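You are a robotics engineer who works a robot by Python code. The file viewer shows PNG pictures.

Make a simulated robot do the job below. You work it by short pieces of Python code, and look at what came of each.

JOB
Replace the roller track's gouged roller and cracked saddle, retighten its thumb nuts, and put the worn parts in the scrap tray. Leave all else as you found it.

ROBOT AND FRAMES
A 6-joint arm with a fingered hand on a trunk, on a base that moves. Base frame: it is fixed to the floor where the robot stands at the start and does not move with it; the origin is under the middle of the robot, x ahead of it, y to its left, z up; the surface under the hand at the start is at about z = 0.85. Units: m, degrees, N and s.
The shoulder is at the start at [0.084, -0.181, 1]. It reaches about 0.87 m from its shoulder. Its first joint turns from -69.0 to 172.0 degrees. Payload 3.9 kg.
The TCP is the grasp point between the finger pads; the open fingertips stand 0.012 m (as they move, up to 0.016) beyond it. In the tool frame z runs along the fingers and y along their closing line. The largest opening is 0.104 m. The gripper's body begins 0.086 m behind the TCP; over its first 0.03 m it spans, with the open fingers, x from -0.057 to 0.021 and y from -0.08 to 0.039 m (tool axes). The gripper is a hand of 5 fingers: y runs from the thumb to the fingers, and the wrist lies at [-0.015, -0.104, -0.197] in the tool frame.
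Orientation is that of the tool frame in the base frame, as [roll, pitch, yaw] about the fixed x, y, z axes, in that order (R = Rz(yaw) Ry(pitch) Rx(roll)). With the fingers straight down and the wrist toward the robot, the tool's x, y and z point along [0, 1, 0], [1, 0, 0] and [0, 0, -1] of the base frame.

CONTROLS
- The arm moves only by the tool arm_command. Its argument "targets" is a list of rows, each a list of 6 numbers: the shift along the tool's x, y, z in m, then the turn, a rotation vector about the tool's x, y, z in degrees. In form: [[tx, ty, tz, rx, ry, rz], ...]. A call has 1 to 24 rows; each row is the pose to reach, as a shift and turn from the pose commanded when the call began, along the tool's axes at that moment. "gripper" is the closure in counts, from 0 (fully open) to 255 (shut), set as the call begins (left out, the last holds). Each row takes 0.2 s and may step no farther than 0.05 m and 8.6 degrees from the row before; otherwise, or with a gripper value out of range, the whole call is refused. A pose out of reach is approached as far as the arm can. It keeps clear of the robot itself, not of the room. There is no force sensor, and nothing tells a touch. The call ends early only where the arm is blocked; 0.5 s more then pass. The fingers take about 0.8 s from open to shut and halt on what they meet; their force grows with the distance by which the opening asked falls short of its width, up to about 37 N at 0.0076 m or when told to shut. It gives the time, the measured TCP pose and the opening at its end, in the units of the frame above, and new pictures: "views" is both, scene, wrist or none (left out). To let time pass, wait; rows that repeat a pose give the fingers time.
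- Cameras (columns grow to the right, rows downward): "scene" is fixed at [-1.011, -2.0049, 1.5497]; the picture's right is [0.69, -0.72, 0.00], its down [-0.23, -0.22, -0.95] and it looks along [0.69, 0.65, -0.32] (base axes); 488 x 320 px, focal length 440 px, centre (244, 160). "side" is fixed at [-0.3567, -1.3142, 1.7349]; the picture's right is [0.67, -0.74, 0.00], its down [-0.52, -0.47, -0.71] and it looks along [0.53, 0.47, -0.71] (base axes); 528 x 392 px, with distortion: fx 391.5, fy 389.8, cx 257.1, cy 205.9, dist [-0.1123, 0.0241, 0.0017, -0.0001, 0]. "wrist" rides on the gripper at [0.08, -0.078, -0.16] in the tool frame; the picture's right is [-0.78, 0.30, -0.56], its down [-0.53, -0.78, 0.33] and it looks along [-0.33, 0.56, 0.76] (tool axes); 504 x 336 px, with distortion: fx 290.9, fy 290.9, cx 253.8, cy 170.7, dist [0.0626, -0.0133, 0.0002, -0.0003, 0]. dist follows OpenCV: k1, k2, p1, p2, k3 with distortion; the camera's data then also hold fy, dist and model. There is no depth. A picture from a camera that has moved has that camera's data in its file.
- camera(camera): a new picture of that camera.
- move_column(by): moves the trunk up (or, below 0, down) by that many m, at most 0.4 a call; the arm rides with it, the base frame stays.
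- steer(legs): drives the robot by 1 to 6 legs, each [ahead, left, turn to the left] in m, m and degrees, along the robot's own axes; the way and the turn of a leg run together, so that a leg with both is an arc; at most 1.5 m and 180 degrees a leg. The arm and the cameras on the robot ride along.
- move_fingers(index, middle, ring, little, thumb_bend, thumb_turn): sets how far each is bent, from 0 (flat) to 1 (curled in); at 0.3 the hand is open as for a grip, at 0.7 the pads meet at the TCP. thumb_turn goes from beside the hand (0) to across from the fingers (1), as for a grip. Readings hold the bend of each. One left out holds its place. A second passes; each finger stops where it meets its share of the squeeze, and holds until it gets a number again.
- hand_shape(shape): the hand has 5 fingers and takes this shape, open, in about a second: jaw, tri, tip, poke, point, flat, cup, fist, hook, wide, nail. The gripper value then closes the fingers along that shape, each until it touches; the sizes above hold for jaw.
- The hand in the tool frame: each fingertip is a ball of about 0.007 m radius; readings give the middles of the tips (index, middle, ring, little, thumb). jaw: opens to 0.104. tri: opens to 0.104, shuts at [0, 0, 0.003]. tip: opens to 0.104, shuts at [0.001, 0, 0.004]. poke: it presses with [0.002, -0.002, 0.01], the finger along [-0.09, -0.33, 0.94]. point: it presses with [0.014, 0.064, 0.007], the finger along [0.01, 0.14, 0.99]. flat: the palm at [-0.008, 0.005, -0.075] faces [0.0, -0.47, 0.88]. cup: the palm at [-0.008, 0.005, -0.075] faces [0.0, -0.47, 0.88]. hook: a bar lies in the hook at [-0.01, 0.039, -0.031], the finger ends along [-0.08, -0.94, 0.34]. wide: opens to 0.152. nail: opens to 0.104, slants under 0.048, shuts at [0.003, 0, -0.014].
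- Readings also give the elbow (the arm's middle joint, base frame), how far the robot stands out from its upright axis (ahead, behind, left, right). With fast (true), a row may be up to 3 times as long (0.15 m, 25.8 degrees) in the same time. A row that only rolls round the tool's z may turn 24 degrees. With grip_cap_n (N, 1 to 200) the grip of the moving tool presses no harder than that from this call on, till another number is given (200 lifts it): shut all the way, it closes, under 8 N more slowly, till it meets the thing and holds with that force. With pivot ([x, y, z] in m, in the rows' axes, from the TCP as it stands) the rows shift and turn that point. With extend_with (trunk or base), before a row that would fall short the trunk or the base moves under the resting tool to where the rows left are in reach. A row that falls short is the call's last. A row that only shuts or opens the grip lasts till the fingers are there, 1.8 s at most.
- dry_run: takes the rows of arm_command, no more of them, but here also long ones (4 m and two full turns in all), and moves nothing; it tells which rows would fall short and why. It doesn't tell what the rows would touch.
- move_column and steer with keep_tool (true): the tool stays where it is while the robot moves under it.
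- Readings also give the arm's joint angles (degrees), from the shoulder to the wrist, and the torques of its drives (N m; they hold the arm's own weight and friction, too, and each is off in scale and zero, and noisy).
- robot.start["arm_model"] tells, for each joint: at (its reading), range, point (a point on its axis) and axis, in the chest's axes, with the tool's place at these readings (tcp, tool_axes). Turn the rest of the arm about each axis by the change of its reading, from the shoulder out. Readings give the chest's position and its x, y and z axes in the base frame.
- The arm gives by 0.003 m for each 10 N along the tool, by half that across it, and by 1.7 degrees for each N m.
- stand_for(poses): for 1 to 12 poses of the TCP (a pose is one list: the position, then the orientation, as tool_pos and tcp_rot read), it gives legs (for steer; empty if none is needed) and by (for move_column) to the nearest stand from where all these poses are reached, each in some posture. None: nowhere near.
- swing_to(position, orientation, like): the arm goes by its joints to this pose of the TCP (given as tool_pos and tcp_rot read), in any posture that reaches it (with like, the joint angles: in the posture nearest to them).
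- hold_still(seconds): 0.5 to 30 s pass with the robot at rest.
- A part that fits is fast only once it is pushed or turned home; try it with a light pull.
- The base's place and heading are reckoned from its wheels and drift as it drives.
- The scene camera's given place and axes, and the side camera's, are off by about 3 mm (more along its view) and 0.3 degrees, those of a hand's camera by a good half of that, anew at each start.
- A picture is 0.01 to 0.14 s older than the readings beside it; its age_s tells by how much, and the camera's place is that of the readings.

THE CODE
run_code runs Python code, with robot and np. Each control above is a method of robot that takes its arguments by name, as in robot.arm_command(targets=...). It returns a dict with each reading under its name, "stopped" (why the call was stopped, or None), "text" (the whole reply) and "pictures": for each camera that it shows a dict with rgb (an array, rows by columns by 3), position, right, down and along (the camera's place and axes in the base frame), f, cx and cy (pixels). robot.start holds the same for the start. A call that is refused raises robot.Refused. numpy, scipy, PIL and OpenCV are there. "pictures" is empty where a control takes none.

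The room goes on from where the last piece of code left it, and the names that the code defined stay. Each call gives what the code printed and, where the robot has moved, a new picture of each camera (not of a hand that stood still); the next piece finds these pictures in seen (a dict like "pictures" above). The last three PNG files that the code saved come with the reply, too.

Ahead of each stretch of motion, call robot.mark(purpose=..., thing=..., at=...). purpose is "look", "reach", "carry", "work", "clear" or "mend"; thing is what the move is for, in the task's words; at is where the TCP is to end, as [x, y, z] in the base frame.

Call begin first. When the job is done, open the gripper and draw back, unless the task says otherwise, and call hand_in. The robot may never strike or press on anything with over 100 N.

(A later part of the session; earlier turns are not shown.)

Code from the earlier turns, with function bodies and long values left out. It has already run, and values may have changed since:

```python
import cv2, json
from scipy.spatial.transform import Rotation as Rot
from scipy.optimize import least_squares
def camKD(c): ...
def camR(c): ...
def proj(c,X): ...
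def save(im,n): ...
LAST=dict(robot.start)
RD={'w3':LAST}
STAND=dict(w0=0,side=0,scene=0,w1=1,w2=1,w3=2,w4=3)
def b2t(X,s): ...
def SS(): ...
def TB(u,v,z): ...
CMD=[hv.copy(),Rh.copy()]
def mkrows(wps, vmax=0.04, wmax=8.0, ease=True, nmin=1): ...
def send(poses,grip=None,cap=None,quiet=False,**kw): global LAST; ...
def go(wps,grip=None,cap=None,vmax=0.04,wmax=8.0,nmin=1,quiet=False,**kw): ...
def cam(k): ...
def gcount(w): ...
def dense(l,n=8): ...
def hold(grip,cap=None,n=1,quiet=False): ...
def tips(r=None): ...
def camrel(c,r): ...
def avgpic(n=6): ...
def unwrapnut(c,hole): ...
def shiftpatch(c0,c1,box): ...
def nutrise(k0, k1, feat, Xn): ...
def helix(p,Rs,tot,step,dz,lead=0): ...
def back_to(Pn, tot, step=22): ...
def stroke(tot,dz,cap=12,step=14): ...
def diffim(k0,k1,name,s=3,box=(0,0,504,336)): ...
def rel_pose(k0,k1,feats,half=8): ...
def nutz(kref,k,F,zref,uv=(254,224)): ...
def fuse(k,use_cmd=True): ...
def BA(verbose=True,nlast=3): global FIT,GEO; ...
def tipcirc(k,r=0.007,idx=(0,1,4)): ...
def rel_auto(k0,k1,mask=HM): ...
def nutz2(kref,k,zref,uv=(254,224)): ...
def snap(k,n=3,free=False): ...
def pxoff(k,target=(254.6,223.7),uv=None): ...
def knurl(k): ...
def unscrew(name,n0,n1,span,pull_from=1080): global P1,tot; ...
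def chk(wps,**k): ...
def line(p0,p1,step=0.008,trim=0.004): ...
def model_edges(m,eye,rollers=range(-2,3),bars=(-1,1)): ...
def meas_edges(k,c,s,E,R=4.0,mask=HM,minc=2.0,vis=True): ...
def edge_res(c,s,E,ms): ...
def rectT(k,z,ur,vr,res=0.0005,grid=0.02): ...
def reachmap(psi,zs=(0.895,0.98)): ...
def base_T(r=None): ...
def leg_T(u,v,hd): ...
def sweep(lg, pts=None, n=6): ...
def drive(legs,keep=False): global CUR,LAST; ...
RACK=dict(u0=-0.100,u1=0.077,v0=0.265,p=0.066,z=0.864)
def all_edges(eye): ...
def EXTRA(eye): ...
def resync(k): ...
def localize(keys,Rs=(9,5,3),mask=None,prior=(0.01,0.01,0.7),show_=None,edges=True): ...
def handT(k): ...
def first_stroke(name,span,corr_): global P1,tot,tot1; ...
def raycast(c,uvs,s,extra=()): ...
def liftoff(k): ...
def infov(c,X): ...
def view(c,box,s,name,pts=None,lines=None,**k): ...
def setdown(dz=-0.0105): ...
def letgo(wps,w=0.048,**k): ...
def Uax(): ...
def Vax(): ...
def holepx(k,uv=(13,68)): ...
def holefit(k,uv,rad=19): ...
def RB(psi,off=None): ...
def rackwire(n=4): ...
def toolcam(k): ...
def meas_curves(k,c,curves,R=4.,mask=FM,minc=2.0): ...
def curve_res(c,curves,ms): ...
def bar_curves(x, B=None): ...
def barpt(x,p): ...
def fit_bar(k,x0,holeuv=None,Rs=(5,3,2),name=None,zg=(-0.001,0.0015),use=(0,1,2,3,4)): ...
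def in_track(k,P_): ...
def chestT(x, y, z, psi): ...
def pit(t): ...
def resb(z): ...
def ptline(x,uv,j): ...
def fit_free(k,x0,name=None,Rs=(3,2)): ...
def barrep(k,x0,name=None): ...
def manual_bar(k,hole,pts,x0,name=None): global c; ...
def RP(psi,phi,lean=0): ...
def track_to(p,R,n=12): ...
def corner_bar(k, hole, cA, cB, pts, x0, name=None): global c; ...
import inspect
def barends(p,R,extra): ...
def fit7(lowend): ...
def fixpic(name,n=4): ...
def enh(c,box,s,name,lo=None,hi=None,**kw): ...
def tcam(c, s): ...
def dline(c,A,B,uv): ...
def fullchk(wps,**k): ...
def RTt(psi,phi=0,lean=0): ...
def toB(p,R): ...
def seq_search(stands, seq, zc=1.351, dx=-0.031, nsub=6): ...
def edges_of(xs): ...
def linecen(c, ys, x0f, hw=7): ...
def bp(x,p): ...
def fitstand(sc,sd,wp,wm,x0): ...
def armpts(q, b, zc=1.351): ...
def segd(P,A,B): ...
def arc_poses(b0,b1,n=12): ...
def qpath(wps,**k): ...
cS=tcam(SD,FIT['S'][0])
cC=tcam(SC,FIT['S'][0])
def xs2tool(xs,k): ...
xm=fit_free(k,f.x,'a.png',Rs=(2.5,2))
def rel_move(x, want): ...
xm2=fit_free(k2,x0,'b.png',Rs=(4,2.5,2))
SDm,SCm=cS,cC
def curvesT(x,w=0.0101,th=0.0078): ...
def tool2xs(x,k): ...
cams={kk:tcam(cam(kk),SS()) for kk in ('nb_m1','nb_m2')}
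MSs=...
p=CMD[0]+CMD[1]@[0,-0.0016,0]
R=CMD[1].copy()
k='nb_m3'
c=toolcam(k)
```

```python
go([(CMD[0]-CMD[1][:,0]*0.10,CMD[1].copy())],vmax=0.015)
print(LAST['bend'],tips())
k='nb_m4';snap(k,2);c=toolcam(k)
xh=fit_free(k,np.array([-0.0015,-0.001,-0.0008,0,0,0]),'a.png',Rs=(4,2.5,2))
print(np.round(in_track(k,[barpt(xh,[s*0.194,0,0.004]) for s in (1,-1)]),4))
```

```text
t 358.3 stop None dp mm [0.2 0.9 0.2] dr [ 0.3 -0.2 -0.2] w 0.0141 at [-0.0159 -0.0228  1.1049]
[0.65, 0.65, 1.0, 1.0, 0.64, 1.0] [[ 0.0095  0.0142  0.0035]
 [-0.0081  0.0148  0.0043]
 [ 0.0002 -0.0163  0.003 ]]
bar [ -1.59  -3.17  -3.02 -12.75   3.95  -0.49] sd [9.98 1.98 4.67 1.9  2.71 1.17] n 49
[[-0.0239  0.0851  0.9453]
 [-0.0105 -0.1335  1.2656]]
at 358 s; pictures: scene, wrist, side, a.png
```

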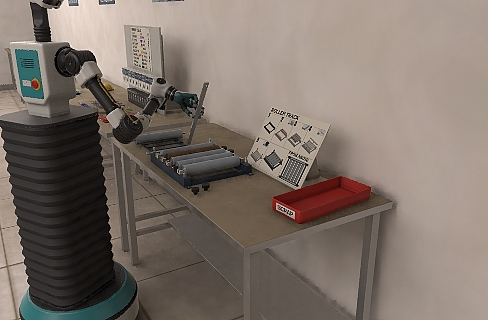

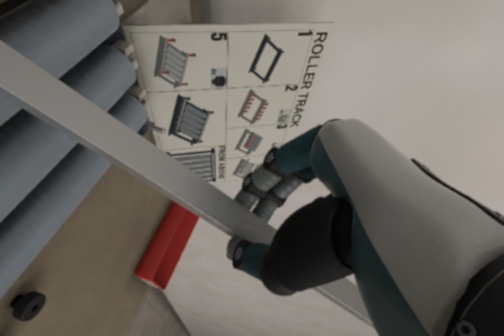

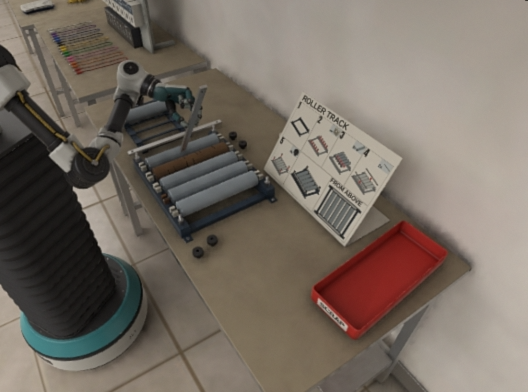

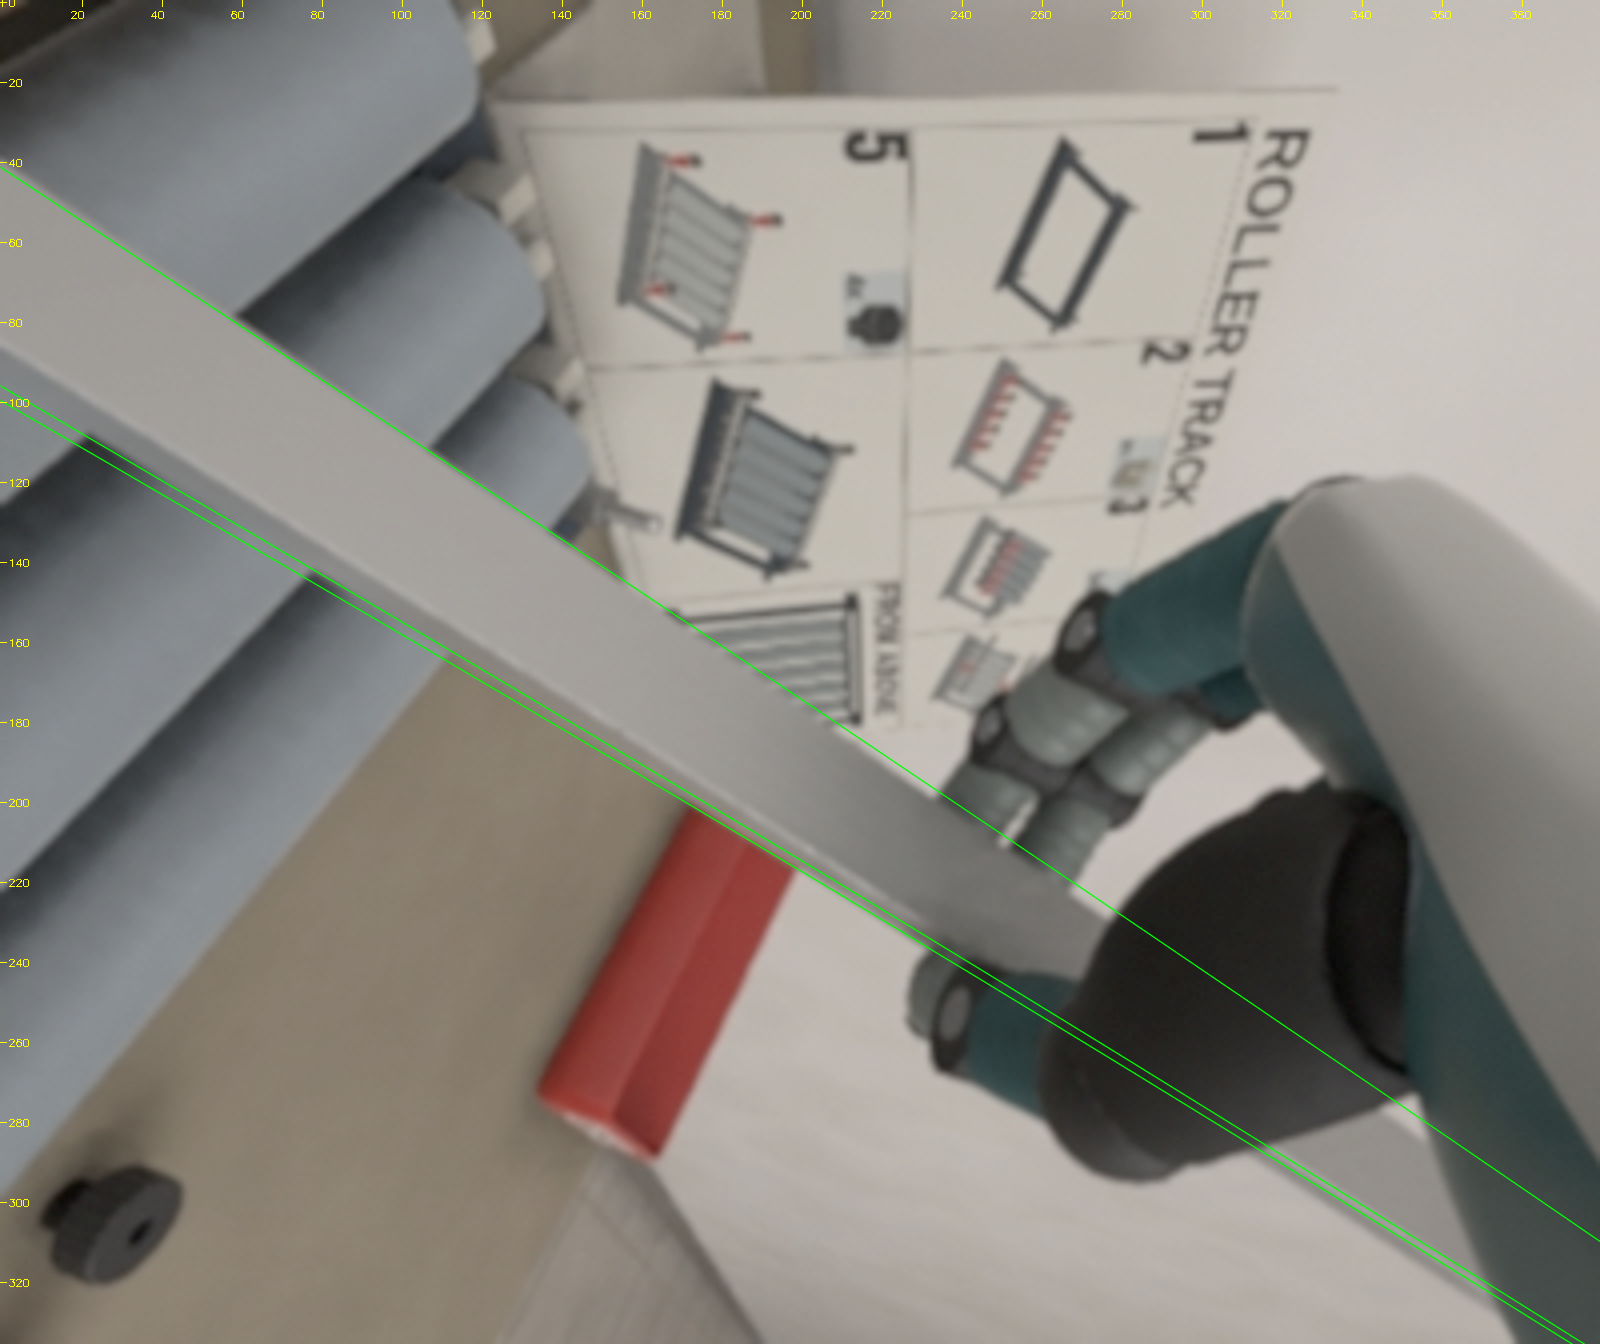

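```python
def pts_bar(k,pts,x0,name=None,xc=-0.0015):
    global c
    c=toolcam(k);T=tips(RD[k])
    def res(x):
        Rb=Rot.from_euler('xyz',x[3:],degrees=True).as_matrix();tb=(T-x[:3])@Rb
        return np.r_[[ptline(x,np.array(uv),j) for uv,j in pts],(x[0]-xc)/0.002,(tb[2,1]+(tb[0,1]+tb[1,1])/2)/0.001,(tb[0,1]-tb[1,1])/0.001]
    f=least_squares(res,x0,x_scale=[.001]*3+[.3]*3);print(np.round(f.x*[1e3,1e3,1e3,1,1,1],2),f.fun.round(1))
    x=fit_free(k,f.x,name,Rs=(2,));Rb=Rot.from_euler('xyz',x[3:],degrees=True).as_matrix()
    print('ends',np.round(in_track(k,[barpt(x,[s*0.194,0,0.008]) for s in (1,-1)]),4).tolist(),'tips',np.round((T-x[:3])@Rb*1e3,1).tolist());return x
xh=pts_bar(k,[((2,42),0),((110,113),0),((235,199.5),0),((270,224),0),((2,86.5),1),((110,150),1),((230,229.5),1),((22,108),2),((110,163.5),2),((198,217),2),((312,288),2)],[-0.0015,-0.001,-0.001,0,5,0],'a.png')
print(RACK)
```

```text
[-1.5  -0.6   0.88  8.53  4.07  0.35] [ 0.9 -1.1 -0.5 -0.3  0.7 -2.2  1.1 -0.6  1.3  0.8  0.1  0.   0.2 -0.6]
bar [-1.41 -0.36  1.69  8.22  3.57  0.71] sd [9.97 0.8  1.92 1.18 0.85 0.39] n 94
ends [[-0.0191, 0.0768, 0.9398], [-0.0138, -0.1398, 1.2616]] tips [[11.0, 14.6, 0.4], [-6.7, 15.4, -0.0], [1.3, -15.6, 3.7]]
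{'u0': -0.1, 'u1': 0.077, 'v0': 0.265, 'p': 0.066, 'z': 0.864}
at 358 s; pictures: a.png
```

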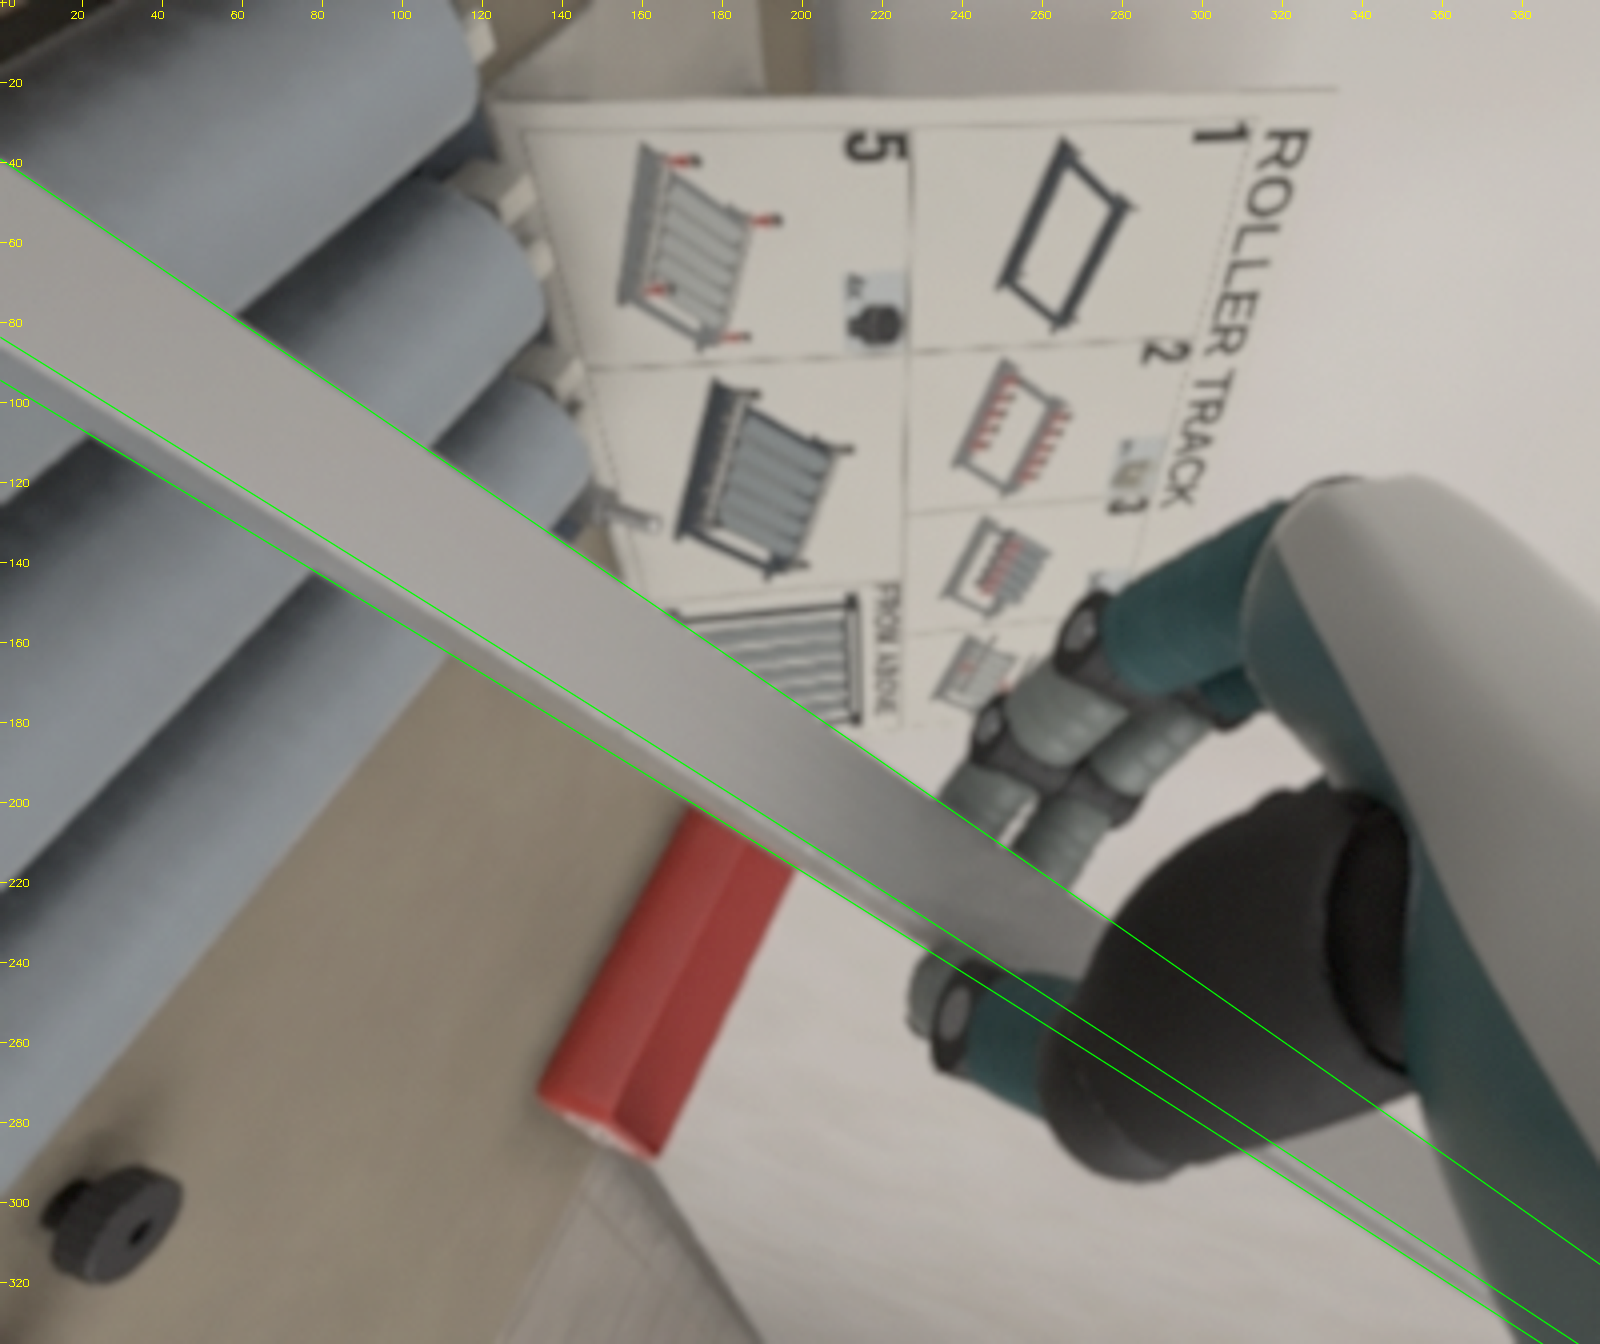

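```python
def bar_track(wps,x,**k):
    for p,R in mkrows(wps,**k):
        print(np.round([b2t(p+R@barpt(x,[s*0.194,0,0.008]),SS()) for s in (1,-1)],3).tolist())
wps=[toB([0.0,0.09,1.06],RTt(22,-28)),toB([0.01,0.22,0.99],RTt(58,-8)),toB([0.015,0.32,0.93],RTt(88,-3)),toB([0.015,0.331,0.90],RTt(90,-3))]
print(chk(wps,vmax=0.03,wmax=6));bar_track(wps,xh,vmax=0.03,wmax=6)
```

```text
{'margin': 12.3, 'elbow': -0.141, 'err': 0.0, 'q': [23.0, 16.0, 83.0, 46.0, -85.0, -60.0]}
[[-0.023, 0.091, 0.94], [-0.008, -0.138, 1.254]]
[[-0.029, 0.12, 0.943], [0.003, -0.132, 1.236]]
[[-0.035, 0.149, 0.947], [0.015, -0.125, 1.217]]
[[-0.042, 0.176, 0.952], [0.027, -0.117, 1.197]]
[[-0.049, 0.202, 0.958], [0.039, -0.107, 1.176]]
[[-0.056, 0.226, 0.964], [0.051, -0.095, 1.155]]
[[-0.063, 0.248, 0.971], [0.064, -0.081, 1.133]]
[[-0.078, 0.264, 0.97], [0.082, -0.059, 1.114]]
[[-0.092, 0.277, 0.969], [0.1, -0.035, 1.095]]
[[-0.106, 0.289, 0.968], [0.117, -0.01, 1.076]]
[[-0.119, 0.3, 0.968], [0.132, 0.018, 1.057]]
[[-0.131, 0.308, 0.967], [0.147, 0.046, 1.037]]
[[-0.141, 0.315, 0.966], [0.16, 0.077, 1.018]]
[[-0.15, 0.321, 0.966], [0.172, 0.108, 0.998]]
[[-0.159, 0.324, 0.959], [0.183, 0.144, 0.983]]
[[-0.167, 0.326, 0.95], [0.193, 0.18, 0.968]]
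[[-0.172, 0.327, 0.942], [0.2, 0.218, 0.954]]
[[-0.176, 0.328, 0.934], [0.206, 0.256, 0.939]]
[[-0.177, 0.328, 0.926], [0.209, 0.294, 0.924]]
[[-0.178, 0.33, 0.906], [0.21, 0.319, 0.902]]
[[-0.178, 0.332, 0.892], [0.21, 0.327, 0.889]]
at 358 s; pictures: none, as the robot has not moved
```

```python
robot.mark(purpose='carry',thing='near keeper bar',at=TB(0.015,0.331,0.87).tolist())
wps=[toB([0.0,0.09,1.065],RTt(22,-28)),toB([0.01,0.22,0.995],RTt(58,-8)),toB([0.015,0.32,0.94],RTt(88,-3)),toB([0.015,0.331,0.905],RTt(90,-3))]
go(wps,vmax=0.03,wmax=6)
print(LAST['bend'],tips())
k='nb_r0';snap(k,3);c=toolcam(k);view(c,(0,0,400,336),4,'a.png',lines=bar_curves(xh),ticks=20)
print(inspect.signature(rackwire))
```

```text
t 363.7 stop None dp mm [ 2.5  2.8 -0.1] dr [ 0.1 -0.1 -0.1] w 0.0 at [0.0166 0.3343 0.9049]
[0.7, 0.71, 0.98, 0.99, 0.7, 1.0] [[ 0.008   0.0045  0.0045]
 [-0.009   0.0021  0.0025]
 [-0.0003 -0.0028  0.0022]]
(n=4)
at 364 s; pictures: scene, wrist, side, a.png
```

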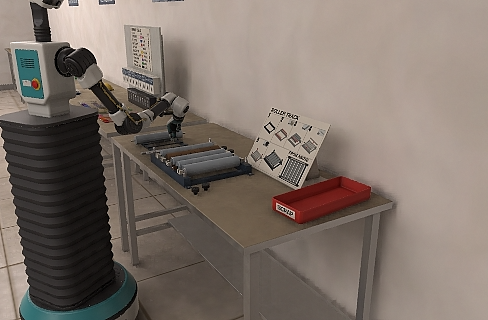

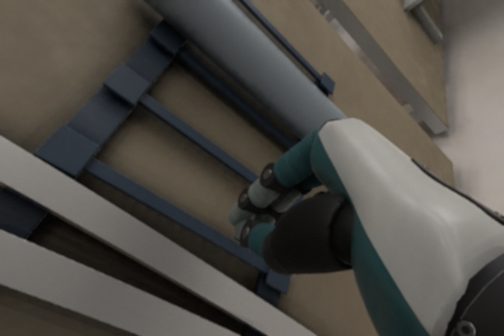

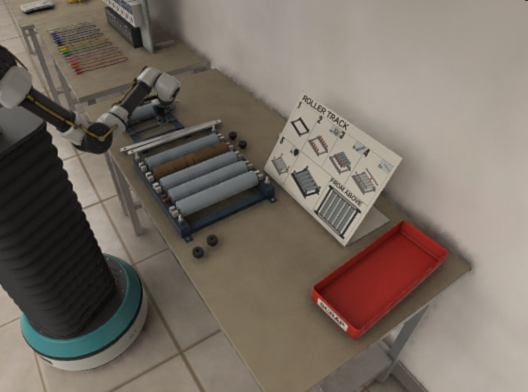

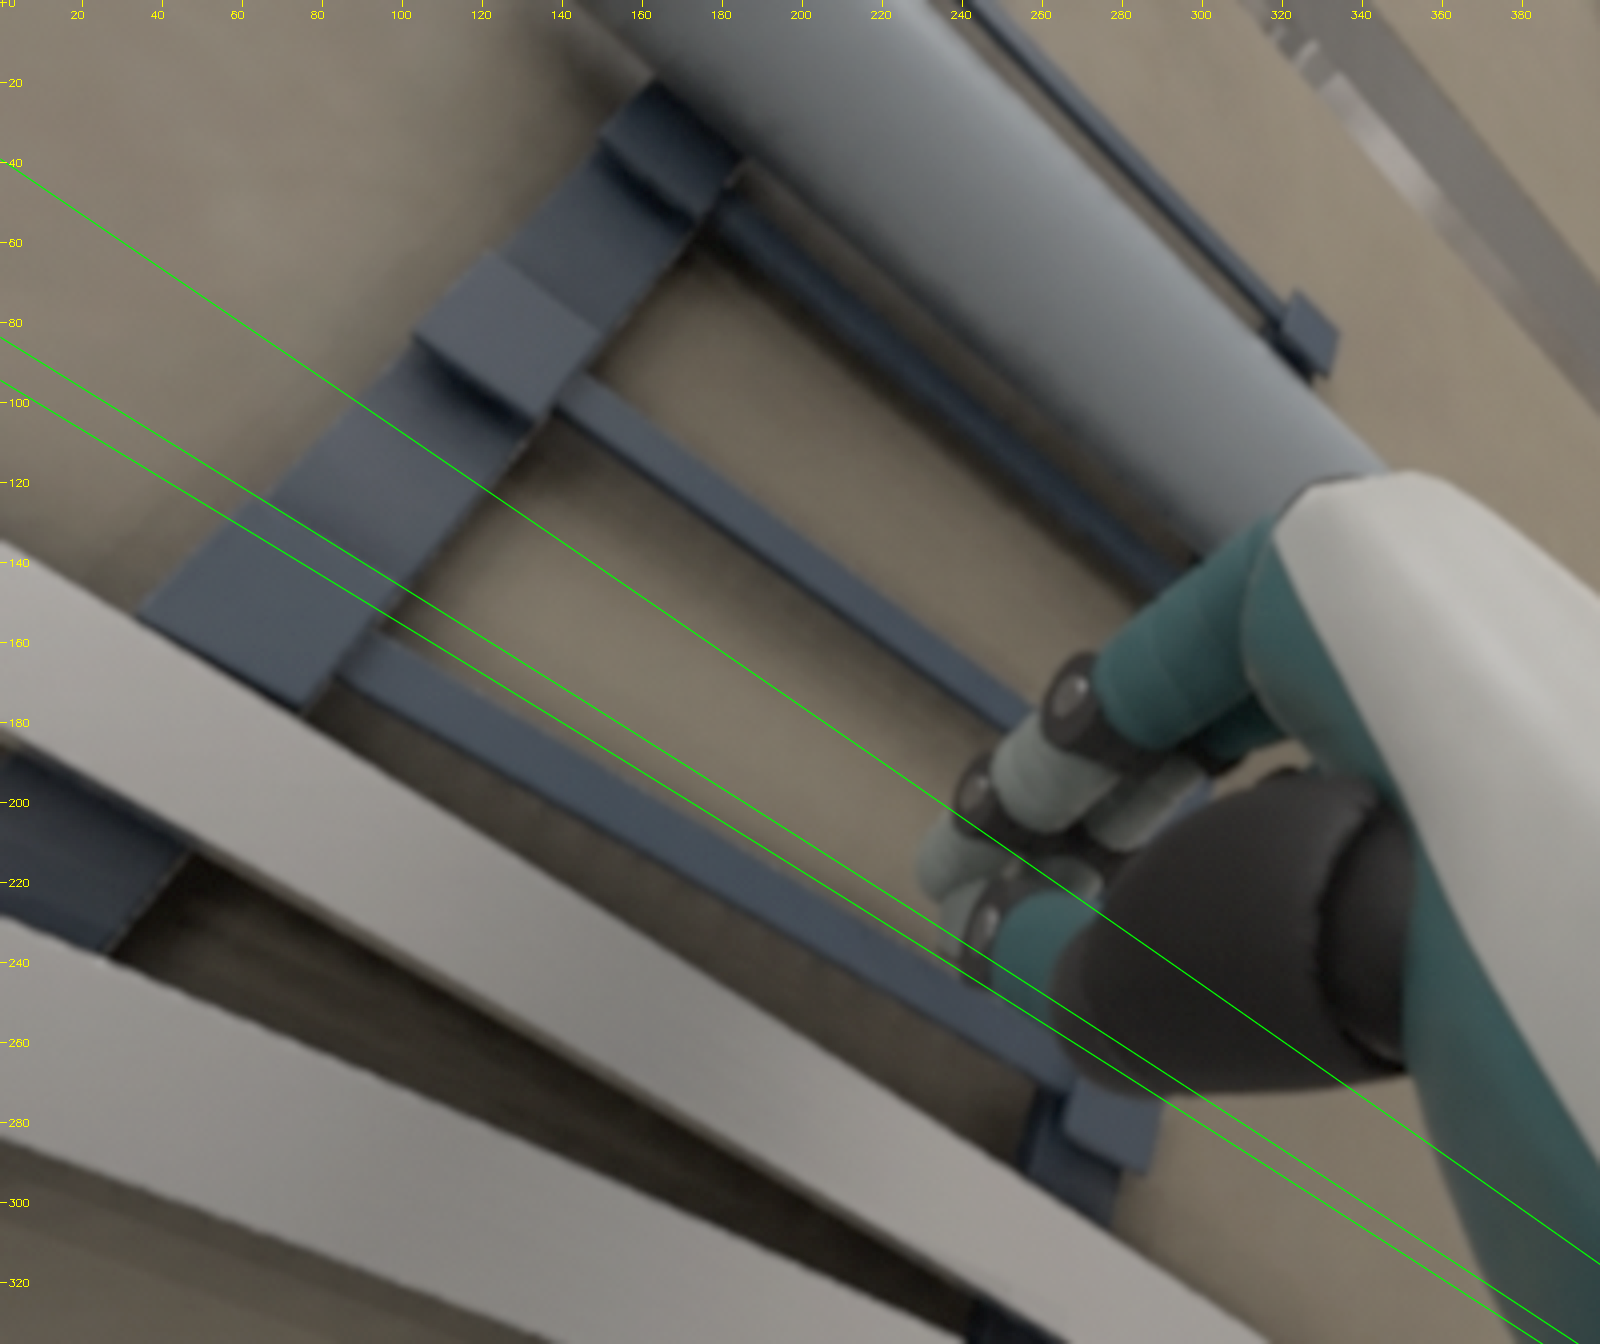

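```python
SD=fixpic('side');SC=fixpic('scene');cS=tcam(SD,FIT['S'][0]);cC=tcam(SC,FIT['S'][0])
view(cS,(100,85,260,215),9,'side.png',ticks=10)
view(cC,(125,115,255,200),11,'scene.png',ticks=10)
cw=tcam(cam(k),SS())
fb=[np.array([[u,0.267+s*0.01,0.871] for u in np.linspace(-0.16,0.227,30)]) for s in (-1,1)]
view(cw,(0,0,504,336),3,'a.png',lines=fb,ticks=20)
```

```text
at 364 s; pictures: side.png, scene.png, a.png
```

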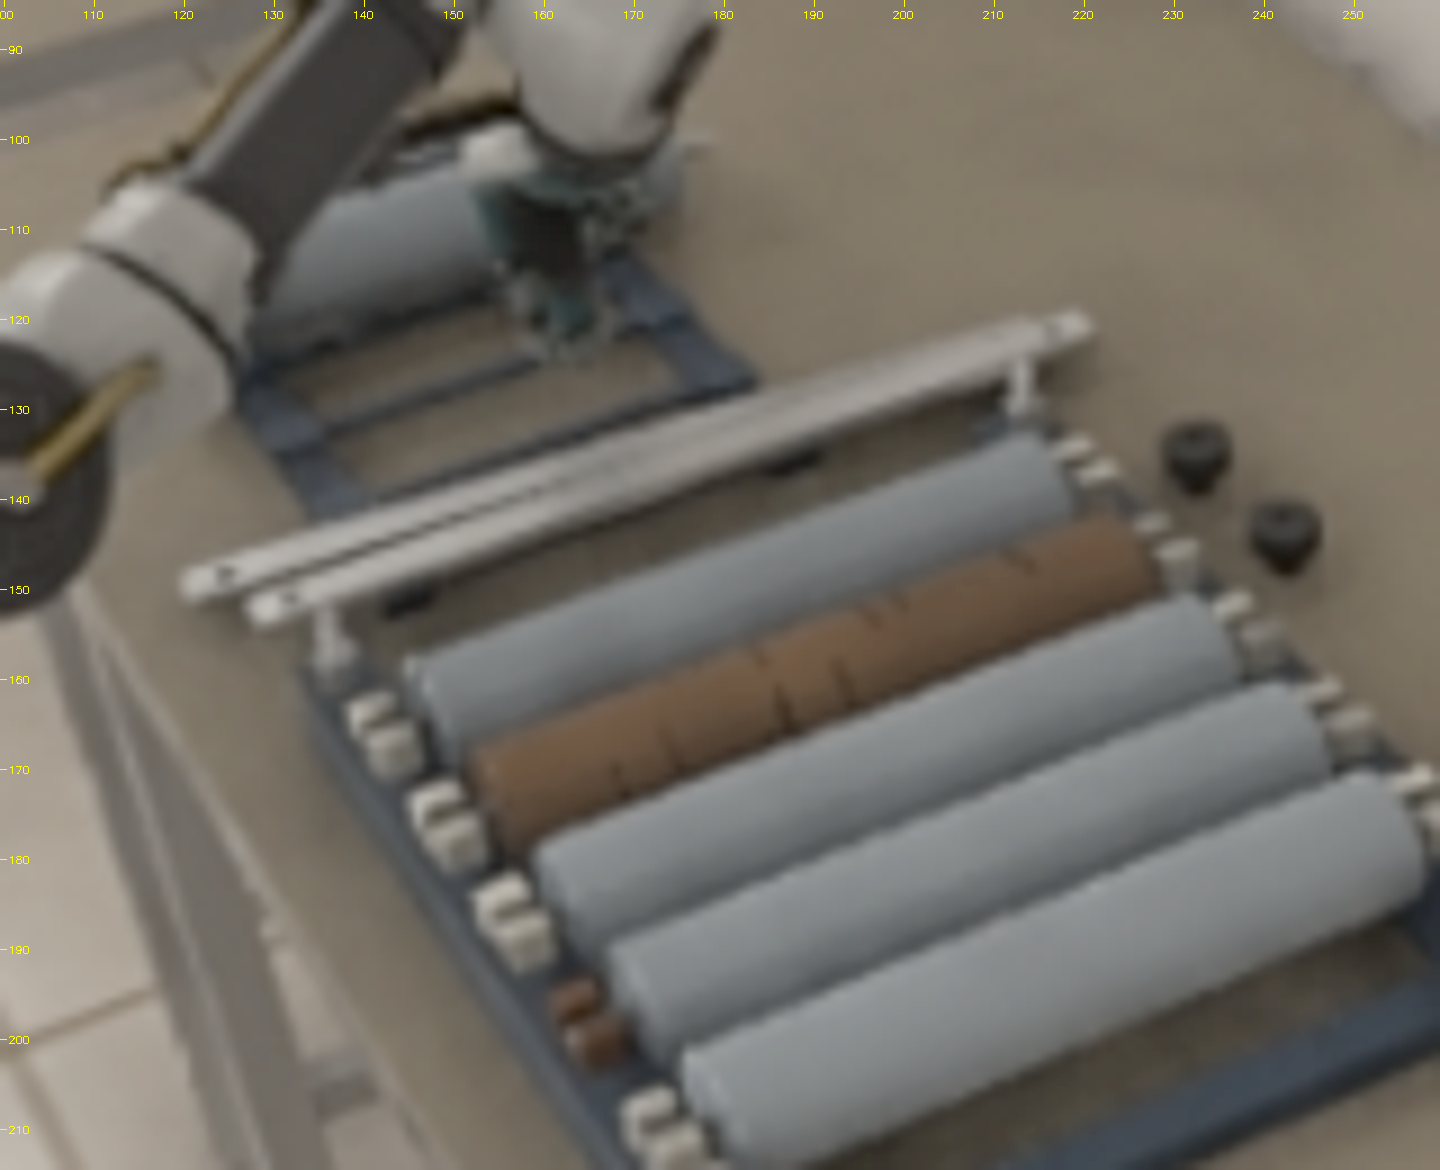

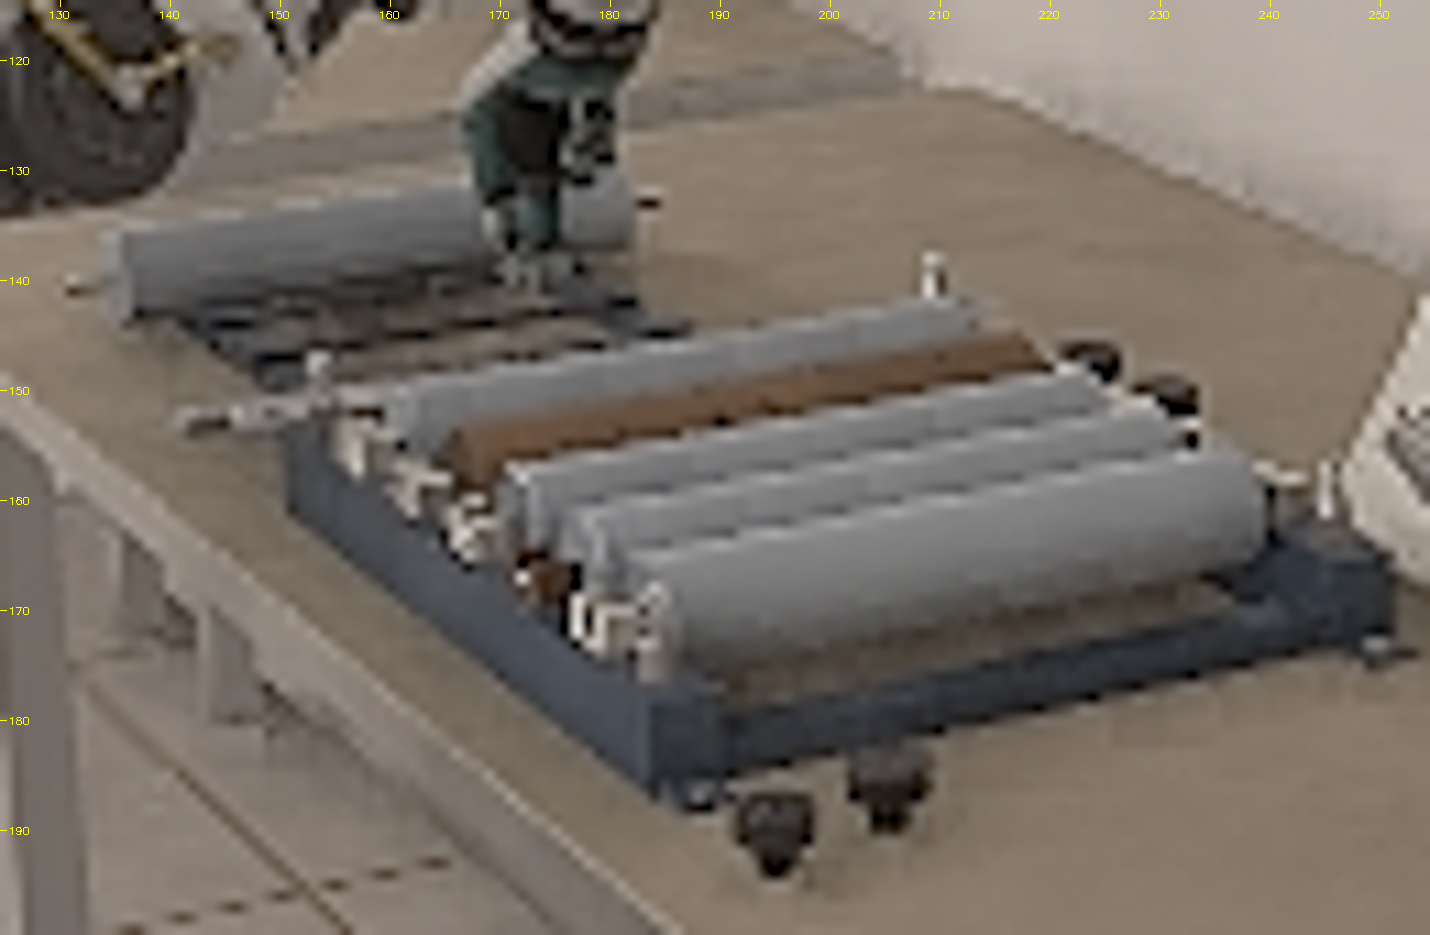

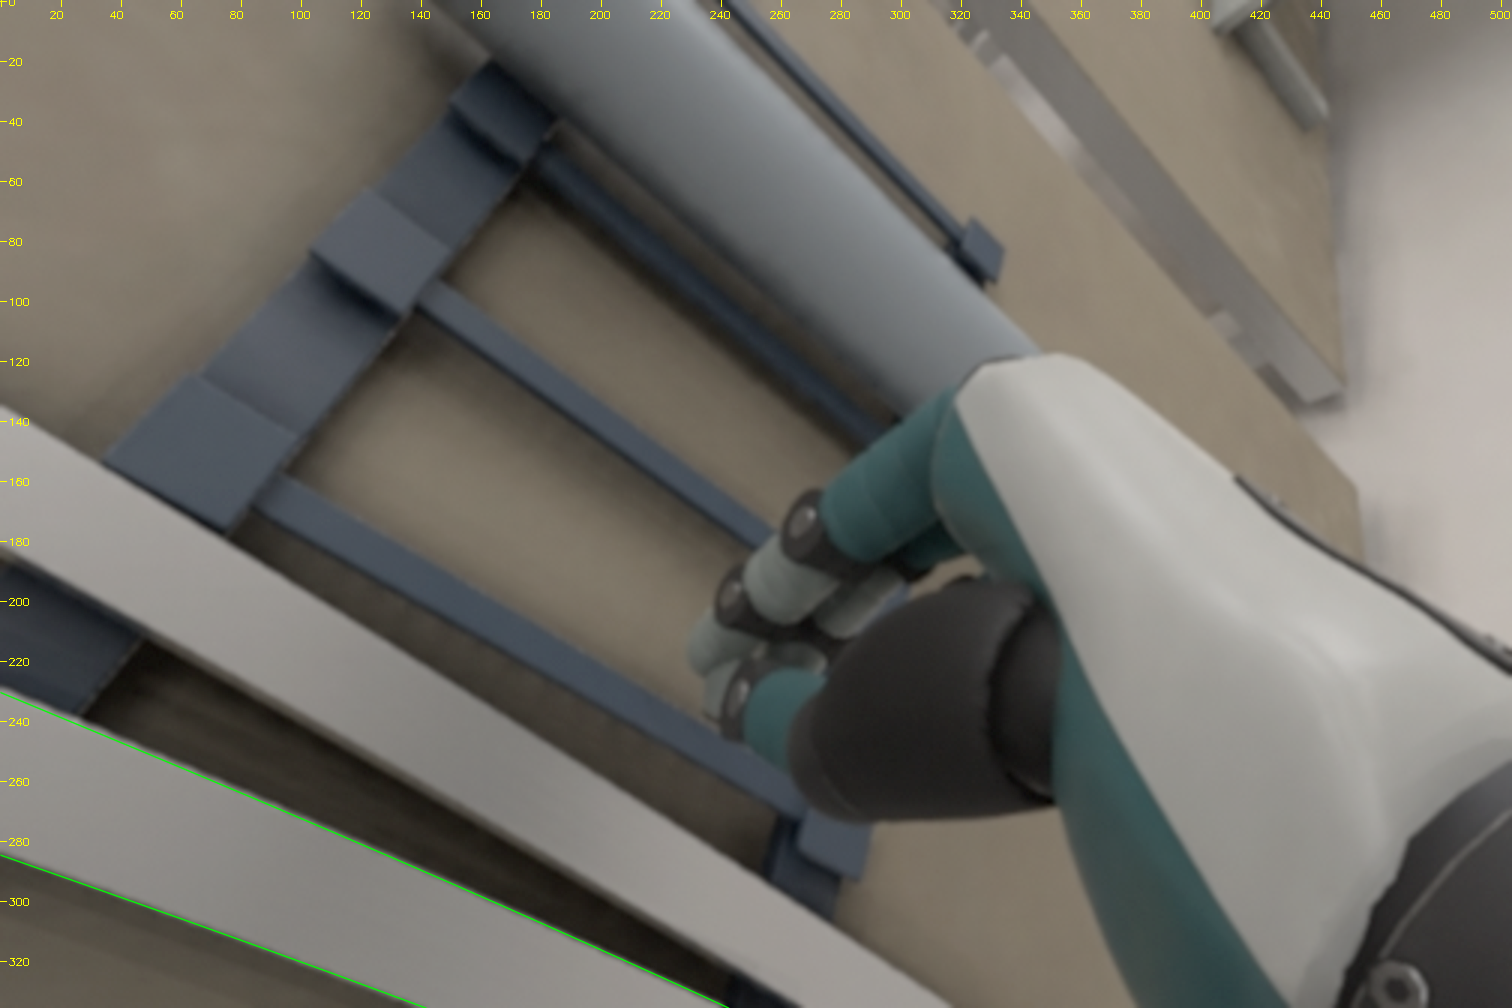

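```python
for kk in RD:
    if kk.startswith(('fb','nb')):
        r=RD[kk];print(kk,r['clock'],'w',r['grip_width'],(tips(r)*1e3).round(1).tolist(),b2t(r['tool_pos'],FIT['S'][STAND[kk]]).round(4),r.get('bend'))
```

```text
fb_open 289.0 w 0.0346 [[8.7, 25.2, 3.8], [-9.5, 25.6, 4.3], [-0.2, -25.9, 1.9]] [0.1519 0.033  0.9114] [0.56, 0.56, 0.95, 0.96, 0.57, 1.0]
fb_grip 290.4 w 0.0172 [[7.5, 16.6, 3.7], [-7.5, 14.9, 4.0], [-0.1, -14.4, 3.4]] [0.1519 0.0329 0.9113] [0.64, 0.64, 0.96, 0.98, 0.64, 1.0]
fb_l1 291.7 w 0.0149 [[8.4, 15.5, 3.2], [-7.5, 14.9, 4.0], [-0.1, -14.4, 3.4]] [0.1507 0.0322 0.925 ] [0.64, 0.64, 1.0, 1.0, 0.65, 1.0]
fb_l2 292.5 w 0.0148 [[8.4, 15.5, 3.2], [-7.5, 14.9, 4.0], [-0.1, -14.4, 3.4]] [0.1502 0.0318 0.93  ] [0.64, 0.63, 1.0, 1.0, 0.65, 1.0]
fb_l3 293.7 w 0.0132 [[10.0, 15.4, 3.9], [-11.0, 14.8, 3.9], [-0.1, -14.4, 3.4]] [0.1514 0.0337 0.93  ] [0.64, 0.64, 1.0, 1.0, 0.65, 1.0]
fb_l4 294.7 w 0.0133 [[9.4, 15.3, 2.2], [-10.9, 13.9, 3.2], [0.7, -13.5, 3.3]] [0.153  0.0329 0.9509] [0.64, 0.64, 1.0, 1.0, 0.65, 1.0]
fb_r1 299.4 w 0.0133 [[8.5, 15.2, 2.8], [-14.2, 12.8, 2.3], [0.0, -14.8, 2.7]] [-0.0006  0.2642  0.8898] [0.65, 0.66, 1.0, 1.0, 0.65, 1.0]
fb_r2 300.7 w 0.0133 [[7.6, 14.5, 2.2], [-14.2, 12.8, 2.3], [-1.2, -15.3, 3.6]] [-0.0002  0.267   0.8703] [0.65, 0.66, 1.0, 1.0, 0.65, 1.0]
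fb_r3 302.7 w 0.0443 [[9.7, 28.1, 4.6], [-8.7, 28.1, 2.2], [-0.5, -29.9, 2.6]] [0.0003 0.2674 0.9058] [0.54, 0.54, 0.95, 0.96, 0.51, 1.0]
nb_open 312.5 w 0.0355 [[8.3, 24.5, 3.9], [-9.0, 25.5, 3.5], [0.4, -26.3, 2.8]] [-0.1542 -0.03    0.9112] [0.56, 0.56, 0.95, 0.96, 0.56, 1.0]
nb_grip 313.9 w 0.014 [[8.9, 13.1, 4.7], [-8.6, 12.9, 2.8], [-0.1, -16.9, 3.0]] [-0.1536 -0.0304  0.9123] [0.65, 0.66, 0.96, 0.98, 0.63, 1.0]
nb_l1 315.4 w 0.0122 [[5.3, 13.3, 5.1], [-9.8, 14.0, 3.7], [0.0, -15.5, 2.7]] [-0.1523 -0.0302  0.9237] [0.64, 0.65, 1.0, 1.0, 0.63, 1.0]
nb_l2 317.1 w 0.0121 [[4.9, 13.4, 5.4], [-9.8, 14.0, 3.7], [-1.9, -14.7, 1.8]] [-0.1531 -0.0303  0.9757] [0.64, 0.65, 1.0, 1.0, 0.63, 1.0]
nb_l3 318.3 w 0.01 [[8.6, 2.6, 1.8], [-11.2, 16.2, 4.1], [-2.9, -13.5, 2.0]] [-0.1522 -0.0304  0.9749] [0.72, 0.63, 1.0, 1.0, 0.64, 1.0]
nb_l4 318.3 w 0.01 [[8.6, 2.6, 1.8], [-11.2, 16.2, 4.1], [-2.9, -13.5, 2.0]] [-0.1522 -0.0304  0.9749] [0.72, 0.63, 1.0, 1.0, 0.64, 1.0]
nb_l5 319.6 w 0.0094 [[8.6, 2.6, 1.8], [-11.2, 16.2, 4.1], [0.6, -12.9, 2.0]] [-0.1529 -0.0289  0.9873] [0.71, 0.64, 1.0, 1.0, 0.64, 1.0]
nb_l6 321.3 w 0.0098 [[6.7, 3.2, 2.1], [-8.2, 17.1, 4.6], [0.4, -11.8, 2.5]] [-0.1488 -0.0192  1.0345] [0.72, 0.63, 1.0, 1.0, 0.64, 1.0]
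nb_l7 323.6 w 0.0065 [[9.9, -1.3, 1.2], [-8.9, 6.6, 1.0], [-0.1, -0.2, -1.3]] [-0.1432 -0.02    1.1349] [0.72, 0.71, 1.0, 1.0, 0.68, 1.0]
nb_l8 325.8 w 0.0 [[8.9, -2.4, 2.1], [-10.0, 1.7, 1.2], [-0.4, 3.4, -1.7]] [-0.1457 -0.0187  1.1528] [0.72, 0.72, 1.0, 1.0, 0.72, 1.0]
nb_l9 329.6 w 0.0 [[8.1, 1.5, 2.9], [-8.3, 3.2, 2.9], [0.2, 2.0, -0.2]] [-0.0292 -0.0406  1.1586] [0.71, 0.71, 1.0, 1.0, 0.74, 1.0]
nb_l10 331.4 w 0.0 [[7.3, 0.4, 3.6], [-7.9, 2.0, 3.0], [0.2, 2.0, -0.2]] [-0.0249 -0.0595  1.1721] [0.71, 0.71, 1.0, 1.0, 0.74, 1.0]
nb_l11 333.0 w 0.0 [[6.7, -0.2, 2.7], [-11.1, 1.8, 2.2], [-0.8, 3.2, -0.7]] [-0.026  -0.0761  1.1647] [0.71, 0.72, 1.0, 1.0, 0.74, 1.0]
nb_l12 339.6 w 0.0 [[8.5, 0.2, 4.5], [-9.1, 1.7, 3.4], [0.0, 2.4, -0.5]] [-0.0252 -0.0896  1.1541] [0.71, 0.71, 1.0, 1.0, 0.73, 1.0]
nb_l13 343.4 w 0.0505 [[8.2, 32.1, 3.9], [-8.2, 32.3, 4.2], [-0.2, -34.6, 3.1]] [-0.1688 -0.0008  1.1993] [0.51, 0.51, 0.95, 0.96, 0.51, 1.0]
nb_m0 348.9 w 0.0505 [[8.2, 32.1, 3.9], [-8.2, 32.3, 4.2], [-0.2, -34.6, 3.1]] [0.0443 0.2056 1.1987] [0.51, 0.51, 0.95, 0.96, 0.51, 1.0]
nb_m1 352.4 w 0.0505 [[8.2, 32.1, 3.9], [-8.2, 32.3, 4.2], [-0.2, -34.6, 3.1]] [-0.0136  0.0834  1.0478] [0.51, 0.51, 0.95, 0.96, 0.51, 1.0]
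nb_m2 353.8 w 0.0505 [[8.2, 32.1, 3.9], [-8.2, 32.3, 4.2], [-0.2, -34.6, 3.1]] [-0.0146  0.0284  1.0186] [0.51, 0.51, 0.95, 0.96, 0.51, 1.0]
nb_m3 356.1 w 0.0147 [[7.6, 14.3, 3.7], [-8.6, 14.0, 4.8], [0.3, -16.5, 2.2]] [-0.0163  0.0286  1.0179] [0.65, 0.65, 0.98, 0.99, 0.64, 1.0]
nb_m4 358.3 w 0.0141 [[9.5, 14.2, 3.5], [-8.1, 14.8, 4.3], [0.2, -16.3, 3.0]] [-0.0159 -0.0228  1.1049] [0.65, 0.65, 1.0, 1.0, 0.64, 1.0]
nb_r0 363.7 w 0.0 [[8.0, 4.5, 4.5], [-9.0, 2.1, 2.5], [-0.3, -2.8, 2.2]] [0.0166 0.3343 0.9049] [0.7, 0.71, 0.98, 0.99, 0.7, 1.0]
at 364 s; pictures: none, as the robot has not moved
```

```python
for n in ['xg','x1','x2','x3','xk','xn','xn0','xq','xn3']: print(n,np.round(globals()[n]*[1e3,1e3,1e3,1,1,1],1))
ims=[]
for kk in ['fb_open','fb_grip','fb_l1','fb_l3','fb_l4','fb_r1','nb_open','nb_grip','nb_l1','nb_l2','nb_m3','nb_m4']:
    im=view(toolcam(kk),(170,160,300,270),3,None,ticks=0);cv2.putText(im,kk,(5,15),0,0.5,(255,255,0),1);ims.append(im)
save(np.vstack([np.hstack(ims[i:i+4]) for i in (0,4,8)]),'a.png')
```

```text
xg [-33.    0.   -0.    2.7   3.4  -1.5]
x1 [-34.   -4.2   1.    2.6   7.9   3.7]
x2 [-35.1  -4.1   1.5   2.6   8.6   3.3]
x3 [-33.1  -0.4   2.8   3.7   9.6  -1.1]
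xk [-33.   0.  -1.   0.   0.   0.]
xn [-34.4   0.1  10.3   3.1  14.7   0.9]
xn0 [-33.8  -0.4   4.4   2.7   6.3   0.6]
xq [-33.    0.1  -0.7   0.2   0.    0.1]
xn3 [-36.4  -0.1  11.5  -3.6  19.9  -2.2]
at 364 s; pictures: a.png
```

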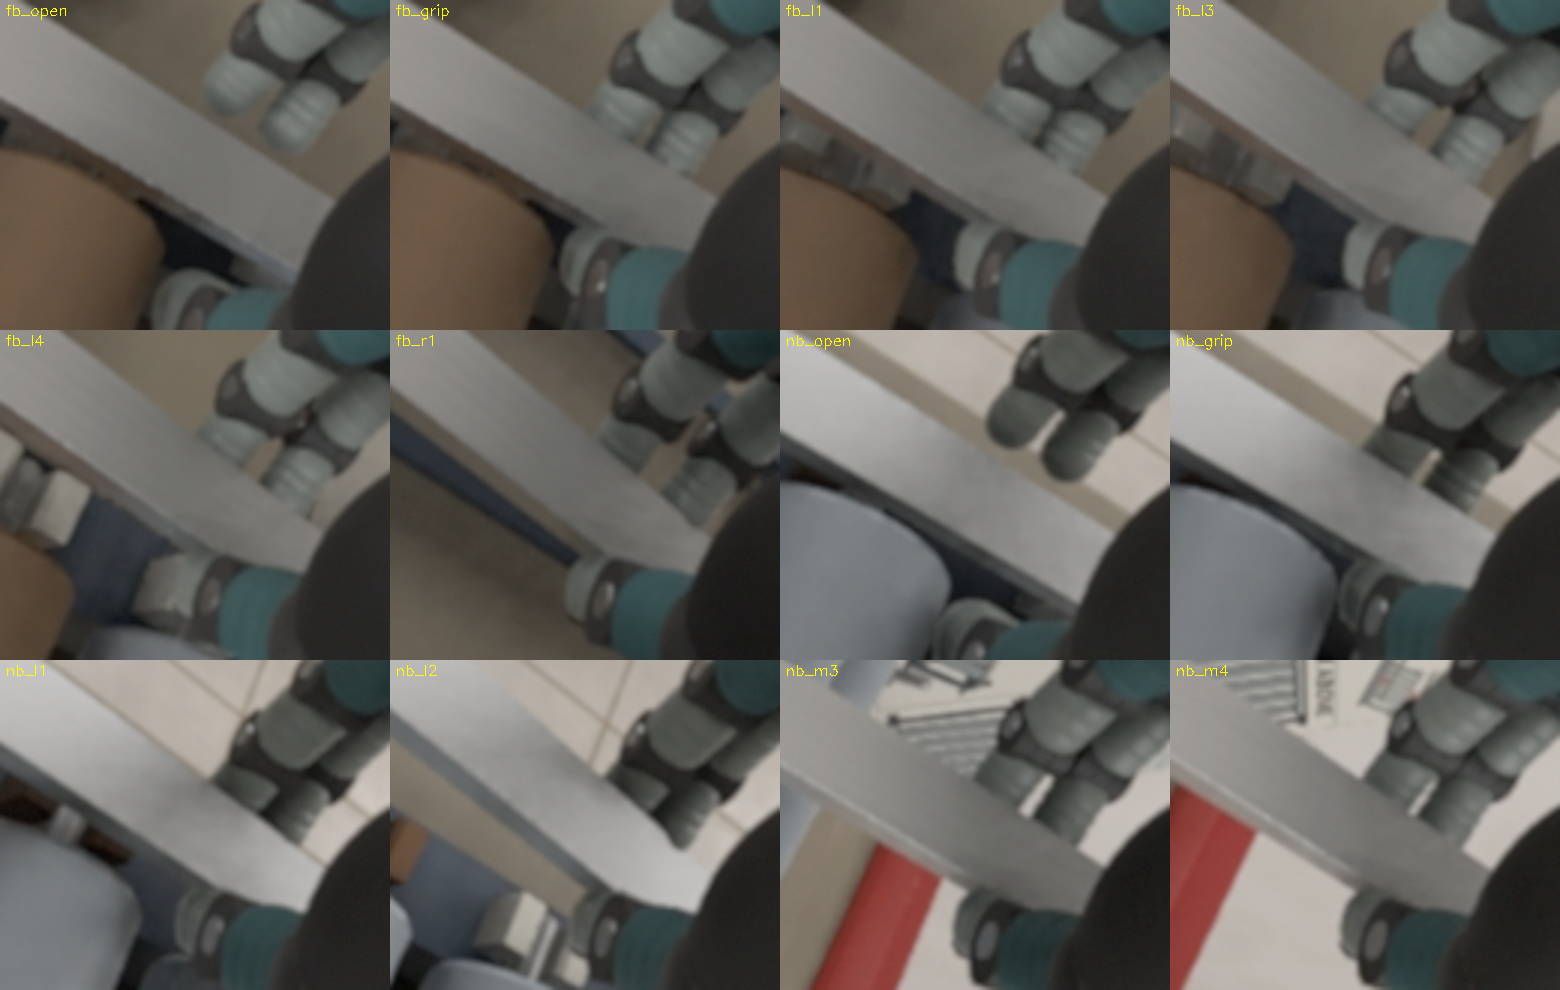

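```python
c=toolcam('nb_m0');T=np.array(RD['nb_m0']['fingertips'])
view(c,(205,110,335,315),7,'a.png',pts=T[[0,1,4]],ticks=10)
def onplane(c,uv,n,d):
    K,D=camKD(c);xy=cv2.undistortPoints(np.array([[uv]],float),K,D)[0,0];ray=camR(c).T@np.r_[xy,1];t=(d-c['position']@n)/(ray@n);return c['position']+t*ray
for nme,uv,x in [('index DIP',(256.5,162.5),0.016),('index PIP',(278,142),0.0175),('index tip',(250.5,182),0.008),('middle tip',(267.5,194),-0.008),('thumb IP',(231.5,281.5),0.009)]:
    print(nme,(onplane(c,uv,np.array([1.,0,0]),x)*1e3).round(1))
print([ (kk,RD[kk]['grip_width']) for kk in RD if RD[kk]['grip_width']>0.055][:20])
```

```text
index DIP [16.  38.8 -8.2]
index PIP [ 17.5  44.  -32.1]
index tip [ 8.  32.9  7.6]
middle tip [-8.  31.6  6.3]
thumb IP [  9.  -42.4 -17.3]
[('w3', 0.102), ('w4', 0.102), ('w0', 0.1035)]
at 364 s; pictures: a.png
```

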